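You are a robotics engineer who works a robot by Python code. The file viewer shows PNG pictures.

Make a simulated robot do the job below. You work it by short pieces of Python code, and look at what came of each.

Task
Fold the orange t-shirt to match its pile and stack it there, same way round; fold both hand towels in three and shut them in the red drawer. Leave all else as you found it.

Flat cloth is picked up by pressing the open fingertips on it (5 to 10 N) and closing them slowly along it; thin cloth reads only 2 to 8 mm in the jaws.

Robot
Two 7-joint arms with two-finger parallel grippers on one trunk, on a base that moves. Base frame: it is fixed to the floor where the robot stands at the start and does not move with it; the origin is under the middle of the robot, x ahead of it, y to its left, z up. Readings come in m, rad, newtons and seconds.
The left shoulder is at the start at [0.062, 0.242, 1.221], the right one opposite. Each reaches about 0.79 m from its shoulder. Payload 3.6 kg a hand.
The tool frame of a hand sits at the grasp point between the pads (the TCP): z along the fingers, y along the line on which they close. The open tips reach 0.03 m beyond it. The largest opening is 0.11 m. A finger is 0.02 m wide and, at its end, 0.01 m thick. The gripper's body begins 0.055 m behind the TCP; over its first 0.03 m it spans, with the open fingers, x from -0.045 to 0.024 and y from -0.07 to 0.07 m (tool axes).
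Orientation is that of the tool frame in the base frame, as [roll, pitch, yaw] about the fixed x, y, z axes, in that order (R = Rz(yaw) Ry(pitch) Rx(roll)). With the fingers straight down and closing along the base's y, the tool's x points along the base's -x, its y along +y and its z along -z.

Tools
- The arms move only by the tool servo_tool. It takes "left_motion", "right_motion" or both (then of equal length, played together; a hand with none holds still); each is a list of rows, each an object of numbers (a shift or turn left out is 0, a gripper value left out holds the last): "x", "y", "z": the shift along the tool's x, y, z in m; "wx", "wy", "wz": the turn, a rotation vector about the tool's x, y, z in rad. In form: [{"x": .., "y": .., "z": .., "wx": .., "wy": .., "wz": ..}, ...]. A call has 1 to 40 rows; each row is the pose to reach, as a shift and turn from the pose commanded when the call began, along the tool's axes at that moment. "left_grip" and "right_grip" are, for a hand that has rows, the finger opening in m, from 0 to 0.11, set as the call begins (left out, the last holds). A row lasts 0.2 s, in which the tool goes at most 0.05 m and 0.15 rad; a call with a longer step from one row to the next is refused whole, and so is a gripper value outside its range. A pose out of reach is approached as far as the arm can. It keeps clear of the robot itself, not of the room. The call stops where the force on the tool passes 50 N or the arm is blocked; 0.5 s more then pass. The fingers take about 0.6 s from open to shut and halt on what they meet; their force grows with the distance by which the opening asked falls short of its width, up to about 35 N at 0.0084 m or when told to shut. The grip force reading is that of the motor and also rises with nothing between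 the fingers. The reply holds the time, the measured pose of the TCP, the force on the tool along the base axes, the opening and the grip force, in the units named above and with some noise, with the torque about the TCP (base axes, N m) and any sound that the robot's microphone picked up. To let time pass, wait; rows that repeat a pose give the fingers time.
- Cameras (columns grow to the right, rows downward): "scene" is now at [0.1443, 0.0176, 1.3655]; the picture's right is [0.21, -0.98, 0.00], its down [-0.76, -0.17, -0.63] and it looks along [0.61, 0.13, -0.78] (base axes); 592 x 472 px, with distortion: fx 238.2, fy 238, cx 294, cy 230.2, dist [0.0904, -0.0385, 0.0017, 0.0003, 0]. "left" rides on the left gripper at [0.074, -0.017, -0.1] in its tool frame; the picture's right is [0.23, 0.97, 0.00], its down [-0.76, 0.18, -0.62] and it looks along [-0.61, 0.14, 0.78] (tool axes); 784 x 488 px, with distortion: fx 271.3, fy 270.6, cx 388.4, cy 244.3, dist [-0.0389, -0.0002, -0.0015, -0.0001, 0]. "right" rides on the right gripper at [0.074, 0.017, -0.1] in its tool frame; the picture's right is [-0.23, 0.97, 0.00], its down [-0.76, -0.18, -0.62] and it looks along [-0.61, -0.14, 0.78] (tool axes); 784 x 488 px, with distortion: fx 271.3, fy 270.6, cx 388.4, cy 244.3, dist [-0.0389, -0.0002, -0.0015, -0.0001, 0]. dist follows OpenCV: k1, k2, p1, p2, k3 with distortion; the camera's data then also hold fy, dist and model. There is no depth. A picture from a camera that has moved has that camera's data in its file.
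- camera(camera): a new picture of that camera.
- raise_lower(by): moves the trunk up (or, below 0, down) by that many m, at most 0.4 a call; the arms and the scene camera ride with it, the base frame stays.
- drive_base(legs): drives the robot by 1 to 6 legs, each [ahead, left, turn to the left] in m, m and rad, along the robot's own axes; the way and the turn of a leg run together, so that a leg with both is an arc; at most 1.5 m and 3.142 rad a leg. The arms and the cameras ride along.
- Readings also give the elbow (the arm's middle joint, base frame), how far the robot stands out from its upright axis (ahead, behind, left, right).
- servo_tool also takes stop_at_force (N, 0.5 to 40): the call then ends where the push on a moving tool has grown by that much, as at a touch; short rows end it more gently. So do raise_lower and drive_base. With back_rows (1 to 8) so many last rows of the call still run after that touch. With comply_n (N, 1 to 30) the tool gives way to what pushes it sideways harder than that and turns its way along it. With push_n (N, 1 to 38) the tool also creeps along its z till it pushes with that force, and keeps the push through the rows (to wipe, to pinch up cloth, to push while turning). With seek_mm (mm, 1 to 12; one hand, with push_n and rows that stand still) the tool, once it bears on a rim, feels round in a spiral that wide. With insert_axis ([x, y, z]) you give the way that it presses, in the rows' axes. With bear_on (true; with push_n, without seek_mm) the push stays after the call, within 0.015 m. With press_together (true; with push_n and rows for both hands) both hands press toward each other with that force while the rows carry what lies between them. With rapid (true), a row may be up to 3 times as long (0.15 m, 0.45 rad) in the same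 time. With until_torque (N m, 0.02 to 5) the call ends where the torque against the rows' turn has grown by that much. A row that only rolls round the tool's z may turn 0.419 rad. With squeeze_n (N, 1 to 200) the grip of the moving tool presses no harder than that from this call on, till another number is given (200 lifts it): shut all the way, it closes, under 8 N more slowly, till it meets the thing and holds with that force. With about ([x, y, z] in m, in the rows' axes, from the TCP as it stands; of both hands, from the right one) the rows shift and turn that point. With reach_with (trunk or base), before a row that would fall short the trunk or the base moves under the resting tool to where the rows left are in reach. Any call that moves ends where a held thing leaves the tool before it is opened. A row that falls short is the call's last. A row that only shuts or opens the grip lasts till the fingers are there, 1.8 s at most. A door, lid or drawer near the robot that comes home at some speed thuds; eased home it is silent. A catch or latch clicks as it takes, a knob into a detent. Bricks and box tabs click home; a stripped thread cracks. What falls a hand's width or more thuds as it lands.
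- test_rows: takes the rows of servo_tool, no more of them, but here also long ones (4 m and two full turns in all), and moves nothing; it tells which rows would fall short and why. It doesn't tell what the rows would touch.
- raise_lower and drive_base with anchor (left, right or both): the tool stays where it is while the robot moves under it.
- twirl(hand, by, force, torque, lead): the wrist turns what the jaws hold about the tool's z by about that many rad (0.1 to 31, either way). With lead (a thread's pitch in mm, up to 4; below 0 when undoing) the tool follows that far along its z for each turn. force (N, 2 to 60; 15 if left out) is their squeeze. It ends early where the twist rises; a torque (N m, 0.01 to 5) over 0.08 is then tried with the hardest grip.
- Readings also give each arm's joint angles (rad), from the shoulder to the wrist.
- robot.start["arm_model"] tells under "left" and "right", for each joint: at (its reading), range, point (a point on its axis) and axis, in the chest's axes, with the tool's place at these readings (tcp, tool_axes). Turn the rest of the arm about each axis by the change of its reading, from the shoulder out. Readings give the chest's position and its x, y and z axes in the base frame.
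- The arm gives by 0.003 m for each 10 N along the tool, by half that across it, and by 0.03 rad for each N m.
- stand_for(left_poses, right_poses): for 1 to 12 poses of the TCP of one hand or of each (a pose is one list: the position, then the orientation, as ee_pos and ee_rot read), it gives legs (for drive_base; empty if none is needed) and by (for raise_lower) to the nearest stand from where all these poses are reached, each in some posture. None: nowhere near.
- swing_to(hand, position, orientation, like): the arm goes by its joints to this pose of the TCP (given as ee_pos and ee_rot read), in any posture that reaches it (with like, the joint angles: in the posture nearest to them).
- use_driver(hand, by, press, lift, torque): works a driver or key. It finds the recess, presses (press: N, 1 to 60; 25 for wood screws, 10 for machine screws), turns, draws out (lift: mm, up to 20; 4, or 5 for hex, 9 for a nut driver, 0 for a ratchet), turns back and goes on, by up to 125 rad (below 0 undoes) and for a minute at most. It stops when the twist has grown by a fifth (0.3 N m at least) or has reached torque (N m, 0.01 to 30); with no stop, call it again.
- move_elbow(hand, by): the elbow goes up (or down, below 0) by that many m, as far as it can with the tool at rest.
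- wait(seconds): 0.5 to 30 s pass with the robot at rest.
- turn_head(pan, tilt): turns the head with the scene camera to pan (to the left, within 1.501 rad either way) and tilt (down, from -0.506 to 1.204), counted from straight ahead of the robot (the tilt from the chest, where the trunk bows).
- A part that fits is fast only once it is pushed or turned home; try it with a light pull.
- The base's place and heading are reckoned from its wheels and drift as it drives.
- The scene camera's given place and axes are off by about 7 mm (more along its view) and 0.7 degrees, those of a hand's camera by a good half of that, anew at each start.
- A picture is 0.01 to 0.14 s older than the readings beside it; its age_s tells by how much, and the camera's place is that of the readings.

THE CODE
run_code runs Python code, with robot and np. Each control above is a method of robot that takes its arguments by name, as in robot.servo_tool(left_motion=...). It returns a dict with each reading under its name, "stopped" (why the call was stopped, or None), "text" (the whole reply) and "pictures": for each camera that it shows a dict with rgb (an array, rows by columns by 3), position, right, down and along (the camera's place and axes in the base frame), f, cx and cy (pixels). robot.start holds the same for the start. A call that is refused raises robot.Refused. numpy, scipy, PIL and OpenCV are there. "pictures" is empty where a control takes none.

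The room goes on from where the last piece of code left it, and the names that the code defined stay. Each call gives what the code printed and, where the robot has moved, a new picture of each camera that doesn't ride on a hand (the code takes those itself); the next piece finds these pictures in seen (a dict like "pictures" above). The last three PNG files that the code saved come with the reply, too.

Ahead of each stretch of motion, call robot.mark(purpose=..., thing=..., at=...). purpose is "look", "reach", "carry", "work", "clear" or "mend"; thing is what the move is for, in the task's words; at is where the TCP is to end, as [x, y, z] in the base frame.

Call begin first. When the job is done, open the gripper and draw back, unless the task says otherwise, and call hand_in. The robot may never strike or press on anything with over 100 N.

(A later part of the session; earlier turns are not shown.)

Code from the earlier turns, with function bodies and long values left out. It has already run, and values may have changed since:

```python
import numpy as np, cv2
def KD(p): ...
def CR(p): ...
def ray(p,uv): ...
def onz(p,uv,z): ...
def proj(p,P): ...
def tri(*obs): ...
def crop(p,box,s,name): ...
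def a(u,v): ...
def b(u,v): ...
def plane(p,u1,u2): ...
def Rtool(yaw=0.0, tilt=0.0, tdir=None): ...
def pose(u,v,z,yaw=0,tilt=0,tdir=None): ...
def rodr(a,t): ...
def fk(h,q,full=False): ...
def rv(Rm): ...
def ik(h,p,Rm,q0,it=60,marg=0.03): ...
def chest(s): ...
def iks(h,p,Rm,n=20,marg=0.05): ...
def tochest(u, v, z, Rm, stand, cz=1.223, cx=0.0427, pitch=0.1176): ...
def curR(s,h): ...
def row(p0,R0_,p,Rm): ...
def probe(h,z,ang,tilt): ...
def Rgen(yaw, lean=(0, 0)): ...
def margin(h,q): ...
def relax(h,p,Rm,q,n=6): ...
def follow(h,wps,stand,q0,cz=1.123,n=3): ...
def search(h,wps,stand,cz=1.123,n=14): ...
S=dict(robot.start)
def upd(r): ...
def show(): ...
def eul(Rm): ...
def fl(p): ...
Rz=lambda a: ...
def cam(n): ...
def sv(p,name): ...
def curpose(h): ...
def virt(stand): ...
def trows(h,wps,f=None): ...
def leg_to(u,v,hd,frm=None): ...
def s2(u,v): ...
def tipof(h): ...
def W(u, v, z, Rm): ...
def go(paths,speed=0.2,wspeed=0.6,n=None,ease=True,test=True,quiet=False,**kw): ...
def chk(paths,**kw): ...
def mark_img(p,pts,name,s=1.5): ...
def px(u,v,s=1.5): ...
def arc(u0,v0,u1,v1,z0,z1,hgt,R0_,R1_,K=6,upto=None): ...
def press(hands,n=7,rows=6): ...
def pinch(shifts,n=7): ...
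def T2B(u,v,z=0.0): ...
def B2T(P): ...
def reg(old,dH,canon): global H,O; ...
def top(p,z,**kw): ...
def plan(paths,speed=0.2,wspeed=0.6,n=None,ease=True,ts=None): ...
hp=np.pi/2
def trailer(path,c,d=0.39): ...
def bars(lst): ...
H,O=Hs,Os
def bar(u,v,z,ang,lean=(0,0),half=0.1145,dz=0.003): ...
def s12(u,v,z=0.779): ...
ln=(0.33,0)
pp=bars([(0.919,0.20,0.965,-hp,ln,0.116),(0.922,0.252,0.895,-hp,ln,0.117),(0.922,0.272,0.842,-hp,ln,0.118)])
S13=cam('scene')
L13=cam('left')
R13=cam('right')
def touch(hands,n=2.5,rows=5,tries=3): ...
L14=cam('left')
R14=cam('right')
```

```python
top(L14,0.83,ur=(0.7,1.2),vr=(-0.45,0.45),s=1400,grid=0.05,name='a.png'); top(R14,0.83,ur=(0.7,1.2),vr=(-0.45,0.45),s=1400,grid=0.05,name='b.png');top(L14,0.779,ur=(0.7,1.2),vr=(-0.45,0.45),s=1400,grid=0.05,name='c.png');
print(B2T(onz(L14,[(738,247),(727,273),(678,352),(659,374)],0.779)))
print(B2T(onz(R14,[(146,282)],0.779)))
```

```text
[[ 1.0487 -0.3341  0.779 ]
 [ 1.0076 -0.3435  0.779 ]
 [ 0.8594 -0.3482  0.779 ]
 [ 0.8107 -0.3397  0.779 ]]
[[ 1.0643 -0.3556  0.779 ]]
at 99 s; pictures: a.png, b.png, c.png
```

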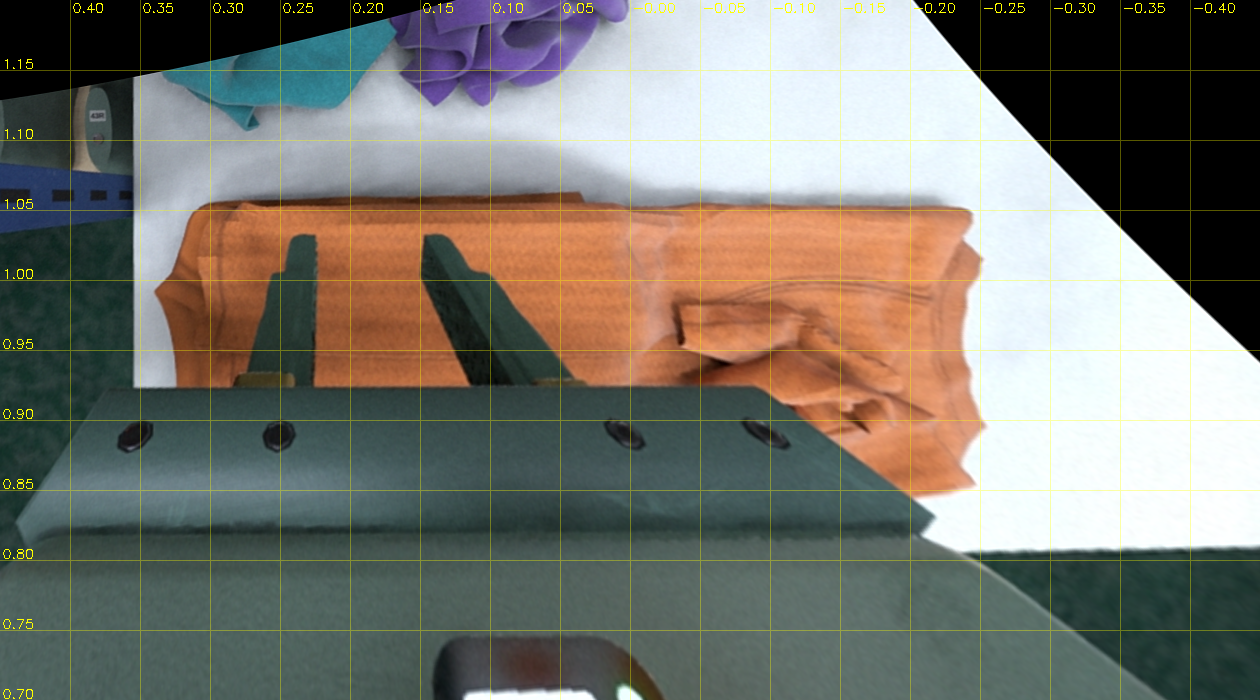

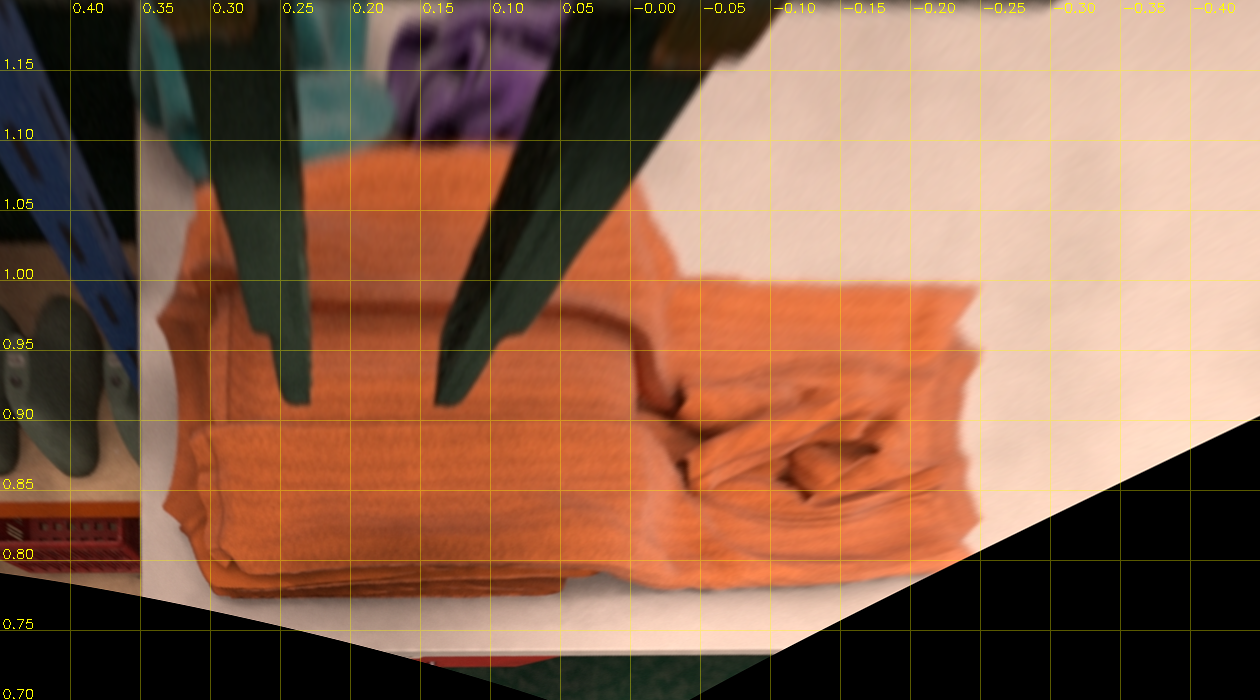

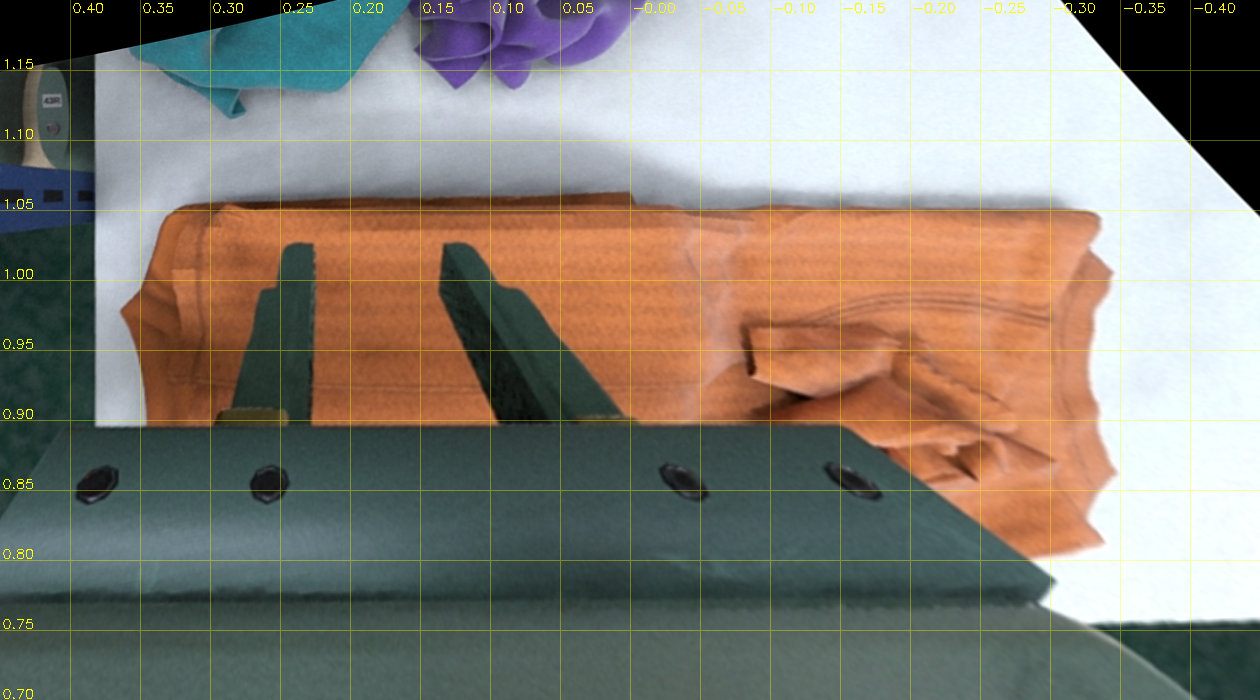

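```python
robot.mark(purpose='reach',thing='orange t-shirt',at=fl(T2B(0.93,-0.305,0.81)))
upd(robot.drive_base(legs=[leg_to(0.45,-0.03,-0.72)])); show()
L15=cam('left');R15=cam('right');S15=cam('scene')
top(L15,0.779,ur=(0.7,1.2),vr=(-0.5,0.3),s=1400,grid=0.05,name='a.png'); top(R15,0.779,ur=(0.7,1.2),vr=(-0.5,0.3),s=1400,grid=0.05,name='b.png');
```

```text
t 103.5 stop None stand [ 0.452 -0.032] -0.733 chest [0.4862, 0.0862, 1.2123] pitch 0.126
  left [ 1.0595 -0.1948  0.9674] F [0.0, 0.3, -0.2] open 0.0422 0.0 q [ 1.02  0.59 -0.74  1.62  1.55 -2.39 -0.96] elb [0.93 0.07 1.06]
  right [ 0.8244 -0.1897  0.9718] F [0.5, 0.0, -0.6] open 0.0418 0.0 q [ 1.62 -0.06 -1.68  1.71  1.65 -1.58  1.59] elb [ 0.6  -0.42  1.18]
at 104 s; pictures: scene, a.png, b.png
```

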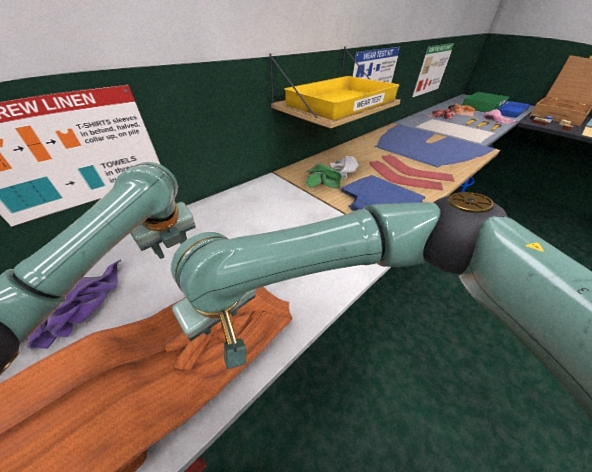

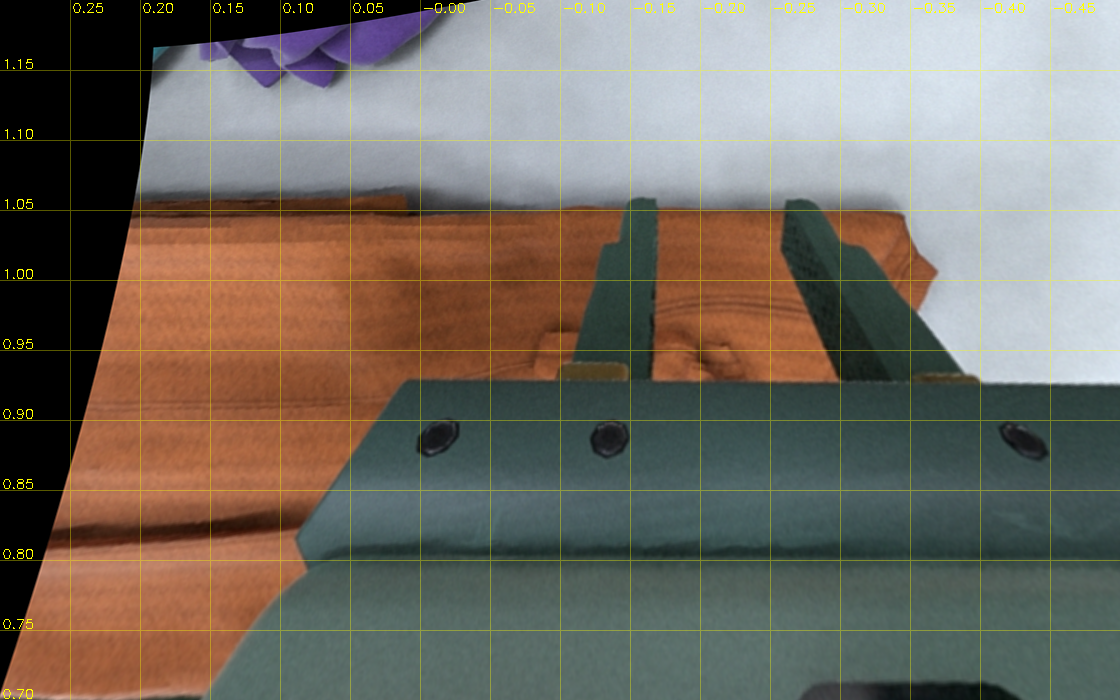

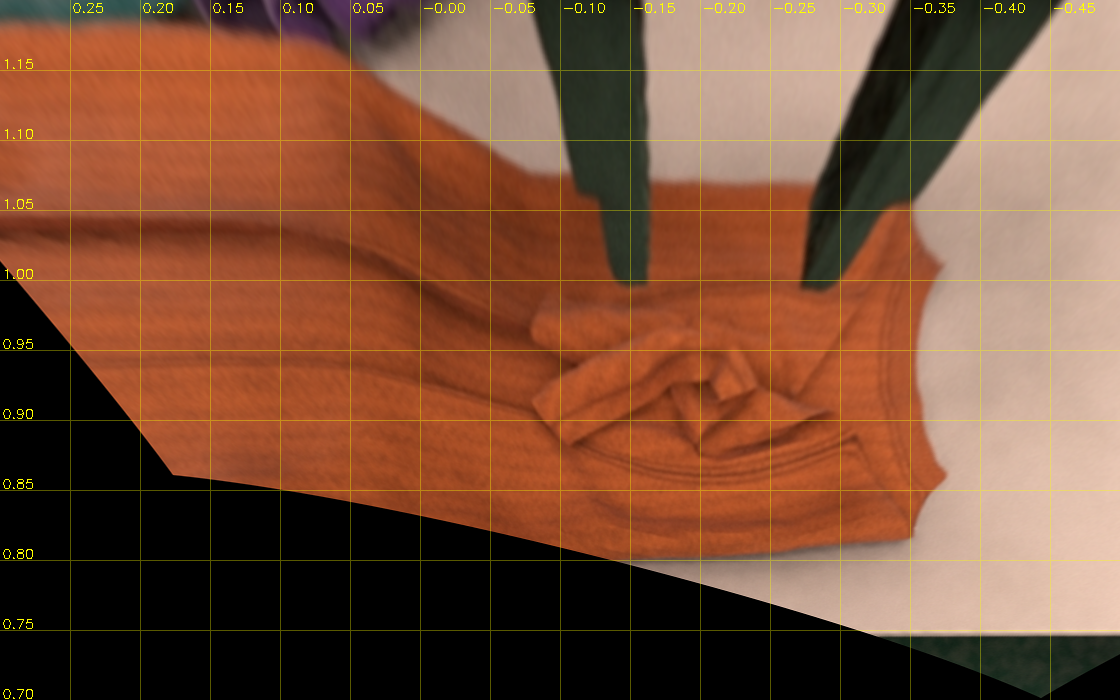

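```python
RL=Rgen(-np.pi,(0.35,0)); RR=Rgen(0,(0.25,0))
pp={'left':[W(1.03,-0.30,0.86,RL),W(1.029,-0.318,0.805,RL)],'right':[W(0.828,-0.30,0.86,RR),W(0.829,-0.322,0.808,RR)]}
chk({'left':pp['left']+[W(1.033,-0.318,0.77,RL)],'right':pp['right']+[W(0.83,-0.322,0.775,RR)]})
go(pp,speed=0.15,left_grip=0.034,right_grip=0.034)
L16=cam('left');R16=cam('right')
mark_img(L16,[(1.033,-0.318+d,0.781) for d in (-0.022,0,0.022)],'l.png')
mark_img(R16,[(0.831,-0.322+d,0.781) for d in (-0.022,0,0.022)],'r.png')
```

```text
7 every row is in reach
t 105.4 stop None stand [ 0.452 -0.032] -0.733 chest [0.486, 0.0858, 1.2124] pitch 0.126
  left [ 1.018  -0.3186  0.8332] F [0.0, -0.5, 0.2] open 0.0343 0.0 q [ 1.05  0.18 -0.96  1.01  1.02 -1.8  -1.2 ] elb [ 0.87 -0.04  1.04]
  right [ 0.8215 -0.3224  0.8367] F [0.5, -0.1, -0.6] open 0.0339 0.0 q [ 1.34  0.17 -1.73  1.48  1.44 -1.34  1.07] elb [ 0.53 -0.47  1.1 ]
  >> ["left joints allow a turn about the tool's z of: [1.92, -4.887]", "right joints allow a turn about the tool's z of: [1.92, -4.014]"]
  tips [ 1.0284 -0.3186  0.805 ] [ 0.8291 -0.3224  0.8077]
at 105 s; pictures: scene, l.png, r.png
```

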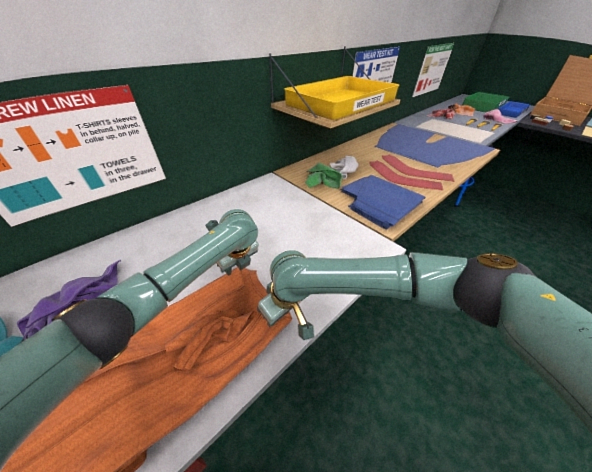

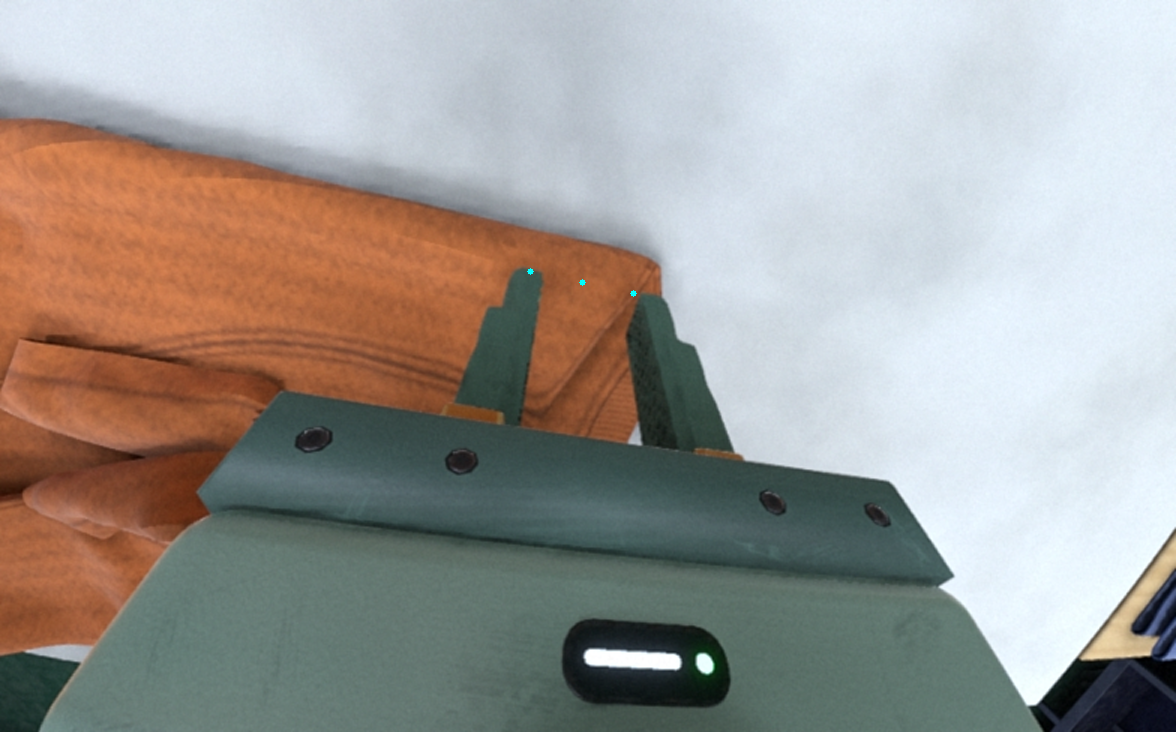

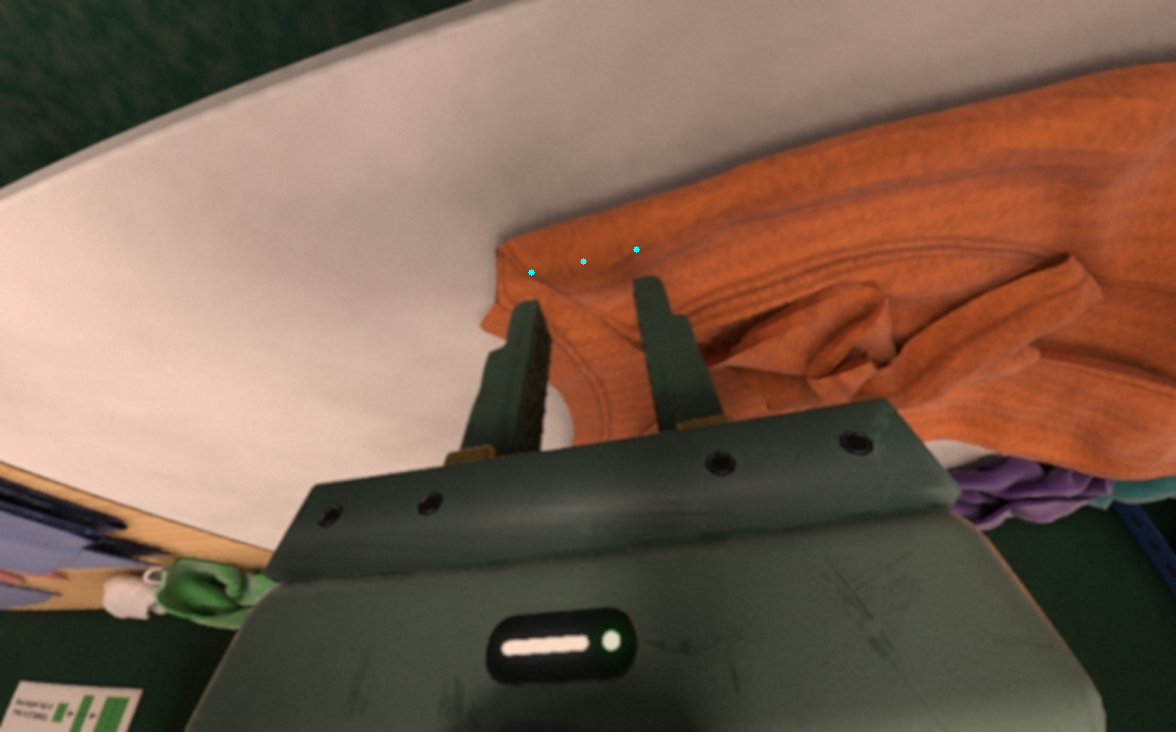

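```python
go({'left':[W(1.031,-0.322,0.780,RL)],'right':[W(0.830,-0.327,0.783,RR)]},speed=0.08,quiet=True)
press(('left','right'),rows=5)
robot.mark(purpose='work',thing='orange t-shirt',at=fl(T2B(0.925,0.285,0.87)))
pinch({'left':-0.013,'right':0.013})
sv(cam('left'),'l.png'); sv(cam('right'),'r.png')
```

```text
t 107.3 stop None stand [ 0.452 -0.032] -0.735 chest [0.4847, 0.0861, 1.2125] pitch 0.125
  left [ 1.0235 -0.3218  0.803 ] F [-1.5, 0.4, 7.6] open 0.0343 0.1 q [ 1.06  0.14 -1.    0.84  0.95 -1.64 -1.29] elb [ 0.86 -0.05  1.04]
  right [ 0.8229 -0.3266  0.8089] F [-0.1, -0.5, 5.2] open 0.0339 0.0 q [ 1.29  0.15 -1.73  1.39  1.41 -1.28  1.  ] elb [ 0.53 -0.46  1.08]
  >> ["left joints allow a turn about the tool's z of: [1.745, -4.887]", "right joints allow a turn about the tool's z of: [2.094, -4.014]"]
  tips [ 1.0338 -0.3217  0.7748] [ 0.8303 -0.3265  0.7798]
t 108.9 stop None stand [ 0.452 -0.032] -0.735 chest [0.4848, 0.0858, 1.2124] pitch 0.125
  left [ 1.0243 -0.3095  0.8033] F [-0.1, -1.5, 6.8] open 0.0037 32.2 q [ 1.02  0.19 -0.99  0.94  0.96 -1.67 -1.27] elb [ 0.87 -0.04  1.03]
  right [ 0.8238 -0.3148  0.809 ] F [0.6, -2.0, 8.3] open 0.0035 28.4 q [ 1.29  0.13 -1.74  1.4   1.4  -1.3   1.04] elb [ 0.54 -0.45  1.08]
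  >> ["left joints allow a turn about the tool's z of: [1.745, -4.887]", "right joints allow a turn about the tool's z of: [2.443, -4.014]"]
  tips [ 1.0346 -0.3097  0.7751] [ 0.8312 -0.3148  0.7799]
at 109 s; pictures: scene, l.png, r.png
```

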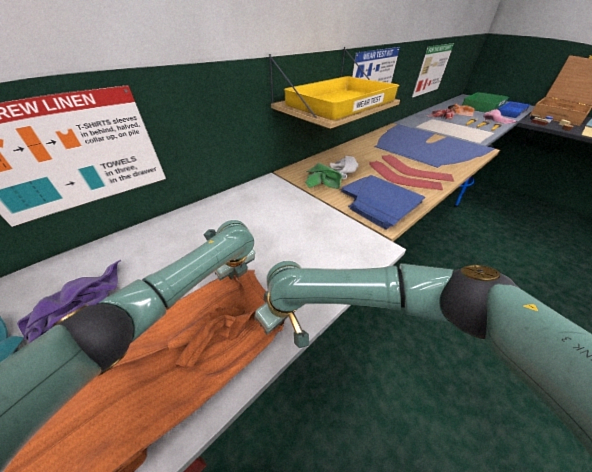

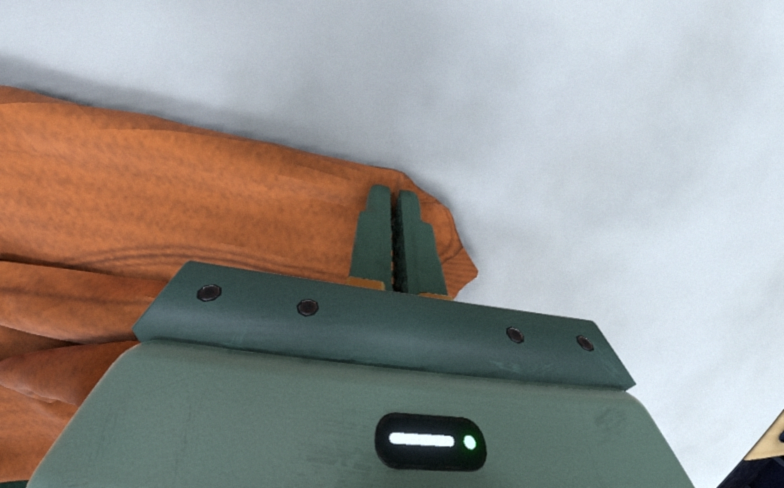

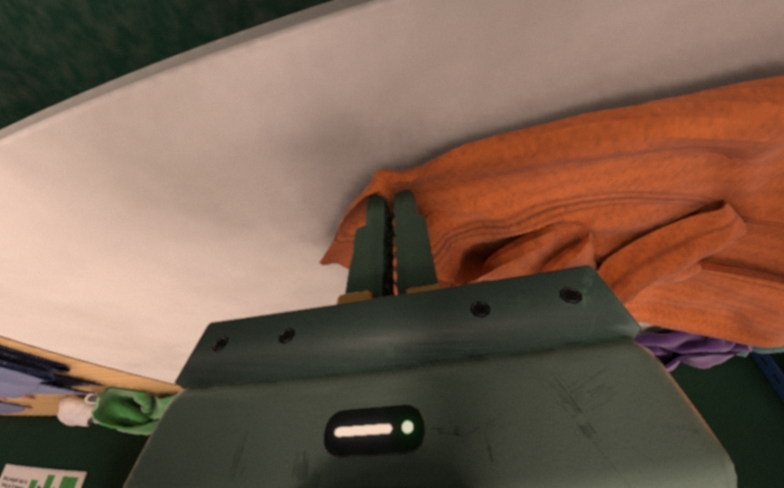

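```python
def sh(u,v,z,lv=0.0,half=0.102,dv=0.0):
    return W(u+half,v+dv,z,Rgen(-np.pi,(0.35,lv))),W(u-half,v-dv,z+0.004,Rgen(0,(0.25,lv)))
def shs(lst):
    b_=[sh(*x) for x in lst]; return {'left':[x[0] for x in b_],'right':[x[1] for x in b_]}
pp=shs([(0.932,-0.30,0.83,0.1,0.102,0.002),(0.93,-0.245,0.94,0.1,0.103),(0.927,-0.165,1.03,0.0,0.104)])
chk(pp,speed=0.12)
go(pp,speed=0.12)
sv(cam('left'),'l.png'); sv(cam('right'),'r.png')
```

```text
13 every row is in reach
t 112.3 stop None stand [ 0.452 -0.032] -0.735 chest [0.4861, 0.0855, 1.2124] pitch 0.126
  left [ 1.0209 -0.1644  1.0545] F [0.0, 0.0, -0.7] open 0.0037 32.2 q [ 1.38  0.82 -1.08  1.87  2.02 -2.45 -0.59] elb [0.97 0.11 1.15]
  right [ 0.8167 -0.1643  1.0601] F [0.5, -0.4, -0.9] open 0.0033 27.9 q [ 1.85 -0.14 -1.59  1.67  2.01 -1.68  1.6 ] elb [ 0.61 -0.4   1.26]
  >> ["left joints allow a turn about the tool's z of: [2.618, -3.84]", "right joints allow a turn about the tool's z of: [2.094, -5.061]"]
  tips [ 1.0311 -0.1642  1.0263] [ 0.824  -0.1643  1.031 ]
at 113 s; pictures: scene, l.png, r.png
```

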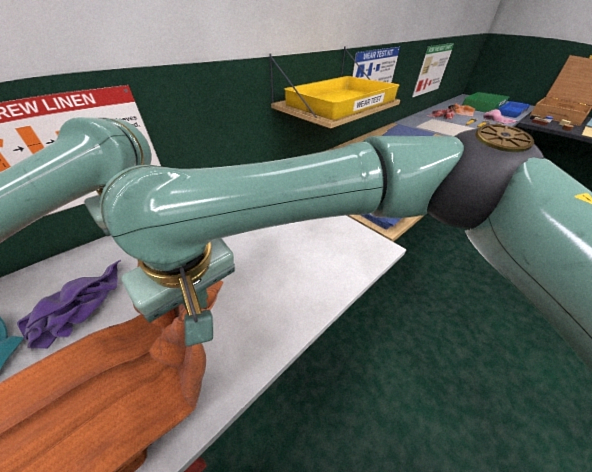

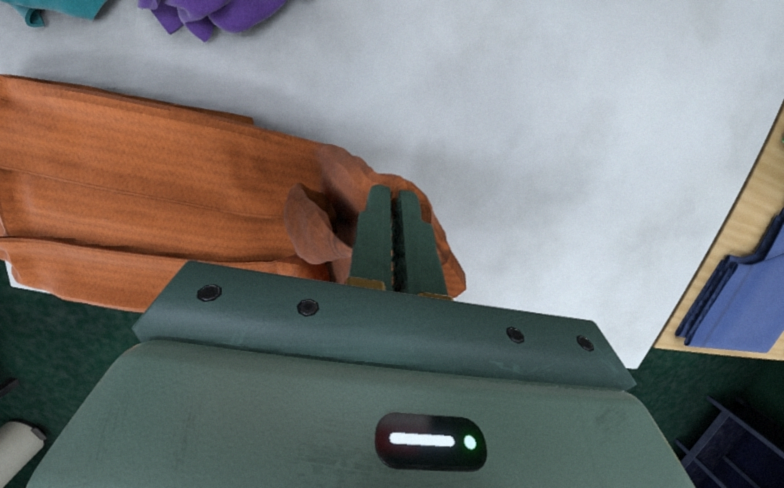

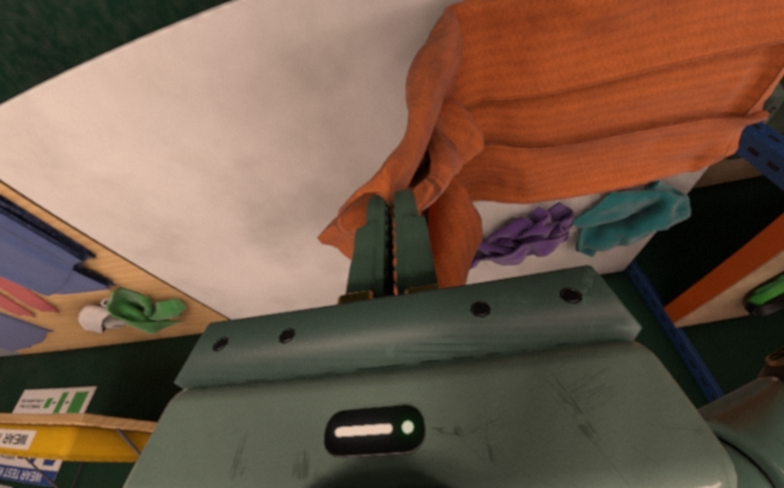

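```python
def vtest(paths,st,ride=True):
    x,y,th=S['robot x, y, heading']; Rv=Rz(th-(H+st[2])); o=T2B(st[0],st[1]); mm={}
    for h,w in paths.items():
        p0,R0_=curpose(h); mm[h+'_motion']=[row(p0,R0_,Rv@(p-o)+np.array([x,y,0]),Rv@Rm) for p,Rm in w]
    return robot.test_rows(**mm)['text'][:200]
for st in [(0.425,0.31,-0.735),(0.425,0.34,-0.735),(0.41,0.36,-0.735)]:
    for lv in (-0.2,-0.4,-0.6):
        print(st,lv,vtest(shs([(0.915,0.22,0.98,lv/2),(0.922,0.27,0.9,lv),(0.922,0.285,0.845,lv),(0.922,0.33,0.845,lv/3),(0.922,0.33,0.9,0)]),st))
```

```text
(0.425, 0.31, -0.735) -0.2 right hand would fall short: row 2, 3, 4, 5 (row 2: joint 2 at its end (1 is at the shoulder); short by 0.064 m and 0.07 rad; no clear posture reaches the last pose from here; it does with the base 0.
(0.425, 0.31, -0.735) -0.4 right hand would fall short: row 2, 3, 4, 5 (row 2: joint 2 at its end (1 is at the shoulder); short by 0.095 m and 0.192 rad; no clear posture reaches the last pose from here; it does with the base 0
(0.425, 0.31, -0.735) -0.6 right hand would fall short: row 1, 2, 3, 4, 5 (row 1: joint 2 at its end (1 is at the shoulder); short by 0.011 m and 0.052 rad; no clear posture reaches the last pose from here; it does with the bas
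(0.425, 0.34, -0.735) -0.2 right hand would fall short: row 2, 3, 4, 5 (row 2: joint 2 at its end (1 is at the shoulder); short by 0.022 m and 0.017 rad; no clear posture reaches the last pose from here; it does with the base 0
(0.425, 0.34, -0.735) -0.4 right hand would fall short: row 2, 3, 4, 5 (row 2: joint 2 at its end (1 is at the shoulder); short by 0.062 m and 0.122 rad; no clear posture reaches the last pose from here; it does with the base 0
(0.425, 0.34, -0.735) -0.6 right hand would fall short: row 2, 3, 4, 5 (row 2: joint 2 at its end (1 is at the shoulder); short by 0.09 m and 0.262 rad; no clear posture reaches the last pose from here; it does with the base 0.
(0.41, 0.36, -0.735) -0.2 right hand would fall short: row 2, 3, 4, 5 (row 2: joint 2 at its end (1 is at the shoulder); short by 0.011 m and 0.017 rad; no clear posture reaches the last pose from here; it does with the base 0
(0.41, 0.36, -0.735) -0.4 right hand would fall short: row 2, 3, 4, 5 (row 2: joint 2 at its end (1 is at the shoulder); short by 0.054 m and 0.122 rad; no clear posture reaches the last pose from here; it does with the base 0
(0.41, 0.36, -0.735) -0.6 right hand would fall short: row 2, 3, 4, 5 (row 2: joint 2 at its end (1 is at the shoulder); short by 0.084 m and 0.244 rad; no clear posture reaches the last pose from here; it does with the base 0
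at 114 s; pictures: scene
```

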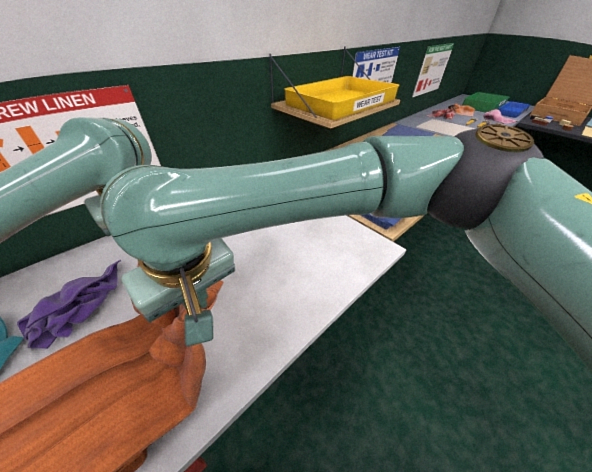

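```python
for st in [(0.42,0.44,-0.735),(0.42,0.48,-0.735),(0.44,0.42,-0.55),(0.44,0.46,-0.55)]:
    for lv in (-0.4,-0.6):
        print(st,lv,vtest(shs([(0.915,0.15,1.03,0),(0.918,0.22,0.98,lv/2),(0.922,0.27,0.9,lv),(0.922,0.285,0.845,lv),(0.922,0.33,0.845,lv/3),(0.922,0.33,0.9,0)]),st))
```

```text
(0.42, 0.44, -0.735) -0.4 every row is in reach
(0.42, 0.44, -0.735) -0.6 right hand would fall short: row 4, 5 (row 4: joint 2 at its end (1 is at the shoulder); short by 0.048 m and 0.0 rad; another posture of the arm reaches the last pose; with reach_with the robot looks
(0.42, 0.48, -0.735) -0.4 every row is in reach
(0.42, 0.48, -0.735) -0.6 every row is in reach
(0.44, 0.42, -0.55) -0.4 every row is in reach
(0.44, 0.42, -0.55) -0.6 every row is in reach
(0.44, 0.46, -0.55) -0.4 every row is in reach
(0.44, 0.46, -0.55) -0.6 every row is in reach
at 114 s; pictures: scene
```

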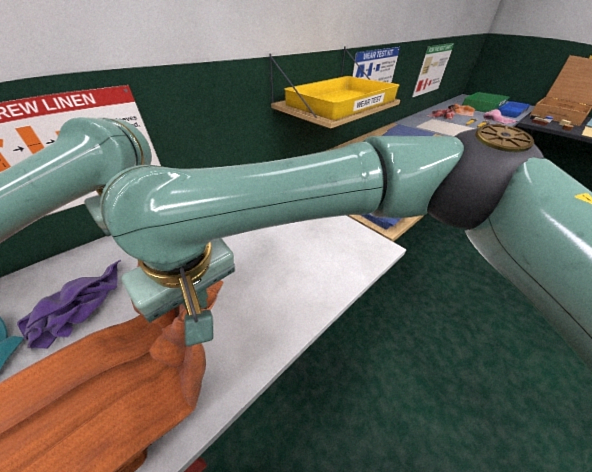

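```python
upd(robot.drive_base(legs=[leg_to(0.435,0.26,-0.735)])); show()
S17=cam('scene'); L17=cam('left')
upd(robot.drive_base(legs=[leg_to(0.44,0.43,-0.58)],anchor='both')); show()
S18=cam('scene');L18=cam('left');R18=cam('right'); sv(L18,'l.png'); sv(R18,'r.png'); top(S18,0.83,ur=(0.65,1.2),vr=(-0.3,0.5),s=1400,grid=0.05,name='a.png');
```

```text
t 116.1 stop None stand [0.428 0.26 ] -0.733 chest [0.4063, 0.3642, 1.2125] pitch 0.126
  left [1.0042 0.1269 1.0542] F [0.0, 0.1, -0.7] open 0.0037 31.9 q [ 1.38  0.82 -1.08  1.87  2.02 -2.45 -0.59] elb [0.95 0.4  1.15]
  right [0.8001 0.126  1.0603] F [0.6, -0.1, -0.9] open 0.0033 27.7 q [ 1.85 -0.14 -1.59  1.67  2.01 -1.68  1.6 ] elb [ 0.59 -0.11  1.26]
t 120.5 stop None stand [0.441 0.429] -0.58 chest [0.3833, 0.5377, 1.2119] pitch 0.127
  left [1.0023 0.1249 1.054 ] F [-0.4, 0.1, -0.5] open 0.0037 31.8 q [ 1.52 -0.02 -1.08  0.92  1.56 -2.22 -1.01] elb [0.87 0.4  1.17]
  right [0.7987 0.1245 1.06  ] F [0.7, 0.1, -1.0] open 0.0033 28.4 q [ 1.8   0.49 -1.58  1.9   2.   -1.7   1.36] elb [ 0.54 -0.07  1.24]
at 121 s; pictures: scene, l.png, r.png, a.png
```

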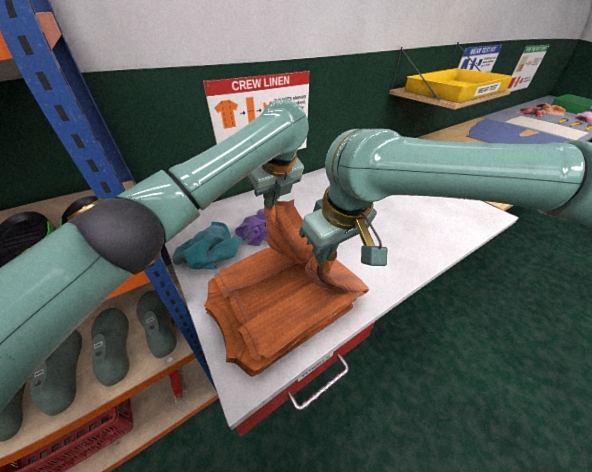

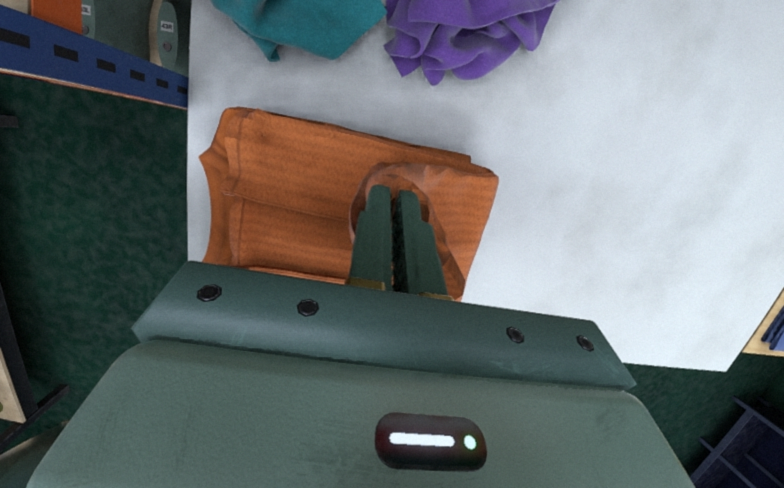

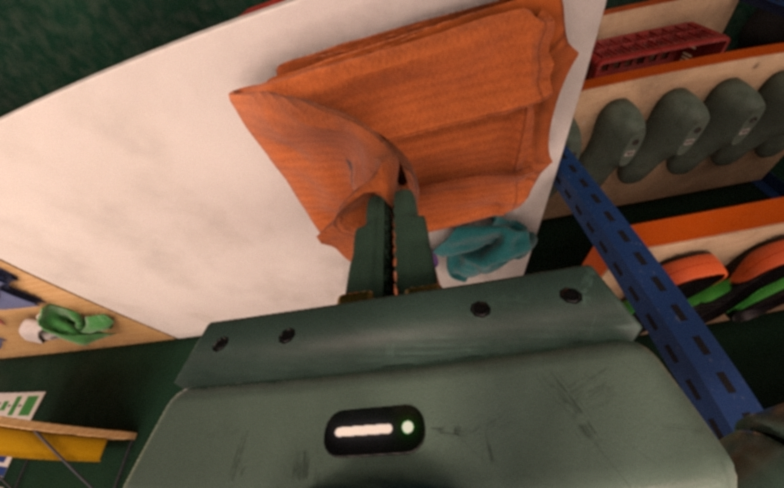

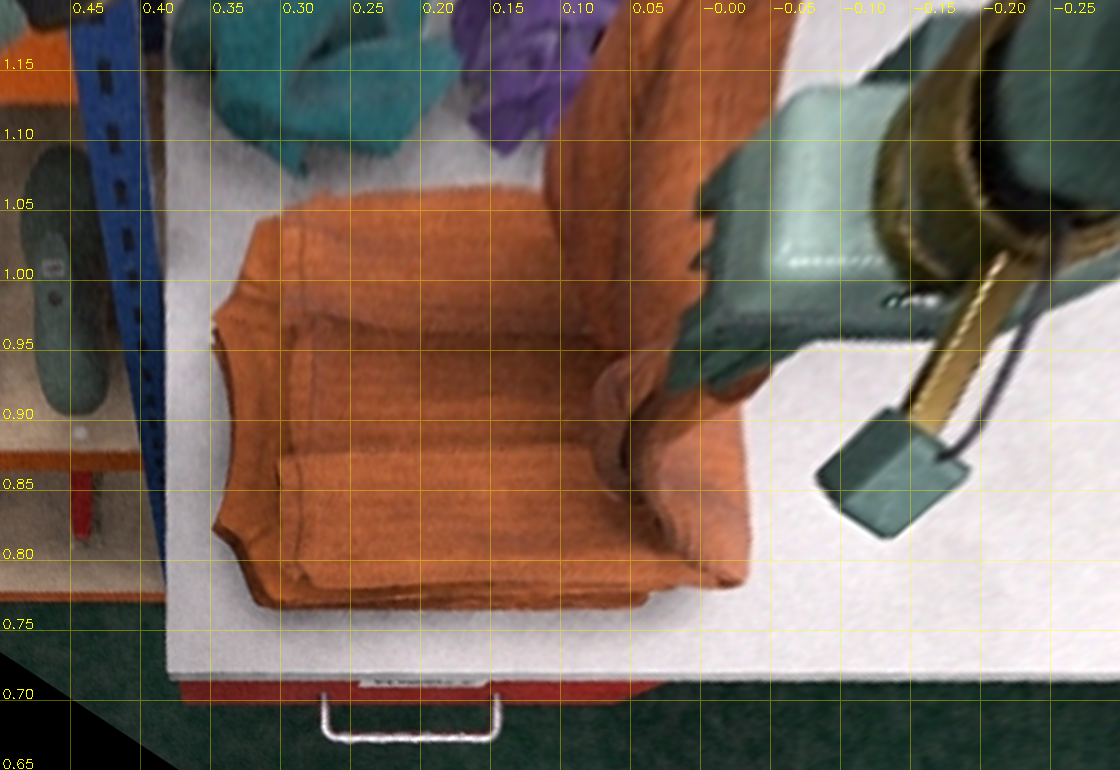

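```python
print('L far tip, far corner',B2T(onz(L18,[(199.5,156),(227,108),(470,156)],0.82)))
print('R tips',B2T(onz(R18,[(579,53),(552,163),(229,95)],0.82)))
print('L14 ref',B2T(onz(L14,[(223,197),(259,140)],0.82)))
pp=shs([(0.917,0.19,1.0,-0.2,0.104),(0.920,0.25,0.93,-0.45,0.104),(0.920,0.275,0.875,-0.55,0.104)])
chk(pp,speed=0.1)
go(pp,speed=0.1)
S19=cam('scene');L19=cam('left');R19=cam('right'); sv(L19,'l.png'); sv(R19,'r.png'); top(S19,0.84,ur=(0.65,1.2),vr=(-0.3,0.5),s=1400,grid=0.05,name='a.png');
```

```text
L far tip, far corner [[0.9874 0.3392 0.82  ]
 [1.048  0.3099 0.82  ]
 [1.0588 0.014  0.82  ]]
R tips [[ 0.8451  0.3354  0.82  ]
 [ 0.9908  0.3401  0.82  ]
 [ 0.7968 -0.0435  0.82  ]]
L14 ref [[0.9906 0.345  0.82  ]
 [1.0493 0.3147 0.82  ]]
12 every row is in reach
t 126.1 stop None stand [0.441 0.429] -0.58 chest [0.3829, 0.5374, 1.2126] pitch 0.126
  left [1.0136 0.2896 0.8986] F [0.2, -3.8, 1.3] open 0.0037 31.8 q [ 0.78  0.72 -0.84  1.81  1.08 -1.33 -1.38] elb [0.87 0.66 1.02]
  right [0.8083 0.2903 0.9034] F [0.4, -0.3, -0.7] open 0.0033 27.0 q [ 1.62 -0.33 -2.    1.54  1.81 -2.03  2.06] elb [0.67 0.14 1.18]
  >> ["left joints allow a turn about the tool's z of: [1.745, -4.538]", "right joints allow a turn about the tool's z of: [0.873, -5.236]"]
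  tips [1.0234 0.2745 0.8746] [0.8154 0.2748 0.8787]
at 126 s; pictures: scene, l.png, r.png, a.png
```

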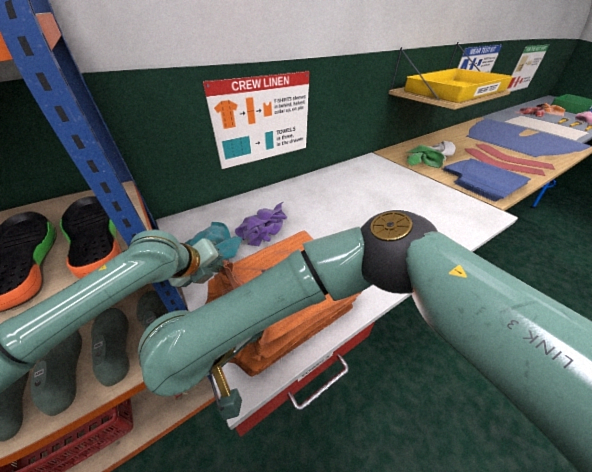

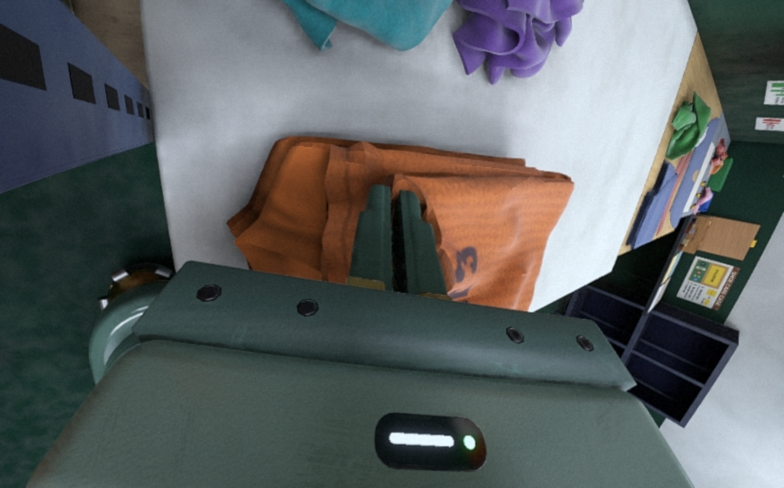

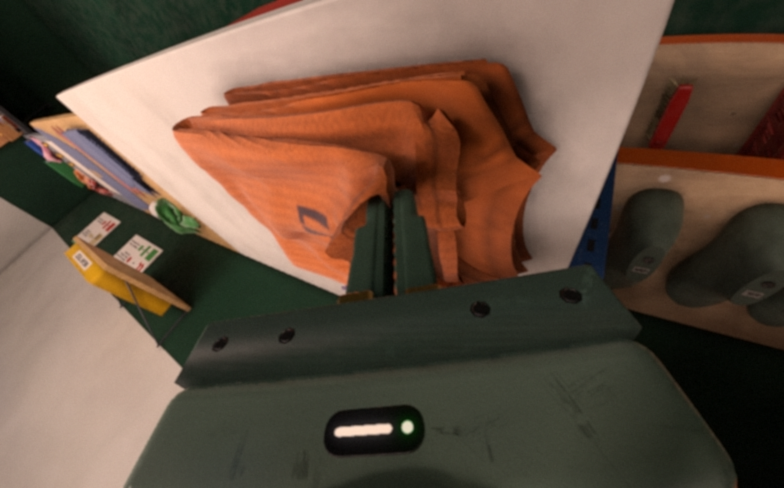

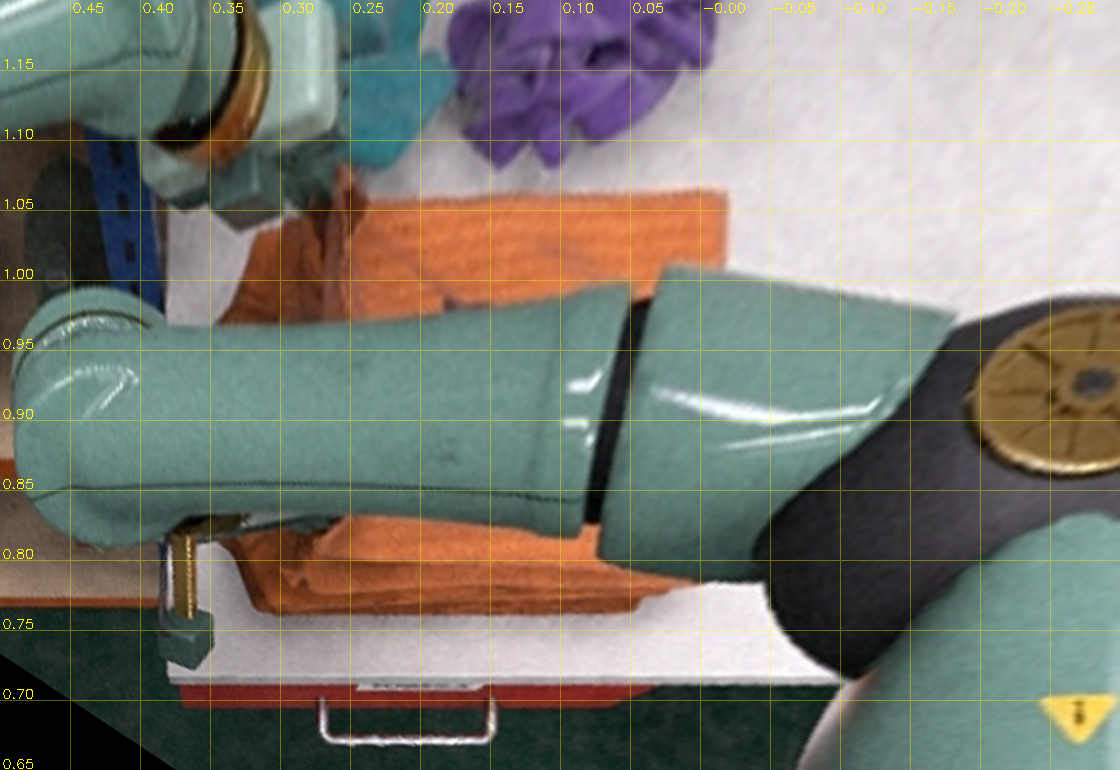

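```python
print(S['left_torque'],S['left_contact_force'],S['right_torque'])
print('cam',B2T(L19['position']))
# post edges seen from the left camera
for a_,b_ in (((0,192),(150,147)),((25,0),(150,108))):
    d=ray(L19,[a_,b_]); print([ (Rz(-H)@x).round(3) for x in d])
for p,pts in ((L18,[(0,70),(186,108),(0,8),(186,78)]),(L14,[(0,120),(206,133),(0,60),(206,112)])):
    print(B2T(p['position']),[(Rz(-H)@x).round(3) for x in ray(p,pts)])
```

```text
[0.56, 0.03, -0.18] [0.2, -3.8, 1.3] [-0.01, -0.05, 0.03]
cam [1.051  0.3613 0.9943]
[array([-0.167,  0.382, -0.909]), array([-0.062,  0.106, -0.992])]
[array([ 0.219,  0.285, -0.933]), array([ 0.037,  0.095, -0.995])]
[1.0361 0.1429 1.1731] [array([ 0.006,  0.772, -0.635]), array([ 0.005,  0.516, -0.856]), array([ 0.123,  0.763, -0.634]), array([ 0.082,  0.516, -0.853])]
[1.0632 0.2168 1.0868] [array([-0.092,  0.777, -0.623]), array([-0.056,  0.475, -0.878]), array([ 0.027,  0.773, -0.634]), array([ 0.001,  0.477, -0.879])]
at 126 s; pictures: none, as the robot has not moved
```

```python
robot.mark(purpose='work',thing='orange t-shirt',at=fl(T2B(0.92,0.28,0.865)))
RLe=Rgen(-np.pi,(0.42,-0.28)); RRe=Rgen(0,(0.25,-0.5))
go({'left':[W(1.024,0.275,0.865,Rgen(-np.pi,(0.4,-0.38))),W(1.025,0.28,0.838,RLe)],'right':[W(0.815,0.277,0.866,RRe),W(0.814,0.28,0.841,RRe)]},speed=0.05,wspeed=0.3)
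print(S['left_torque'])
S20=cam('scene');L20=cam('left');R20=cam('right'); sv(L20,'l.png'); sv(R20,'r.png'); crop(S20,(150,200,400,420),4,'a.png')
```

```text
t 127.9 stop None stand [0.441 0.429] -0.58 chest [0.3831, 0.538, 1.212] pitch 0.126
  left [1.0133 0.2886 0.8646] F [-1.0, 0.1, 0.7] open 0.0037 31.3 q [ 0.83  0.61 -0.95  1.71  1.   -1.59 -1.21] elb [0.87 0.62 1.02]
  right [0.8075 0.2948 0.8671] F [1.5, -0.2, 0.3] open 0.0033 27.1 q [ 1.48 -0.3  -1.99  1.5   1.67 -2.02  2.02] elb [0.66 0.13 1.13]
  >> ["left joints allow a turn about the tool's z of: [1.92, -3.491]", "right joints allow a turn about the tool's z of: [0.873, -4.887]"]
  tips [1.0252 0.2802 0.8384] [0.8147 0.2805 0.8417]
[-0.09, 0.0, -0.03]
at 128 s; pictures: scene, l.png, r.png, a.png
```

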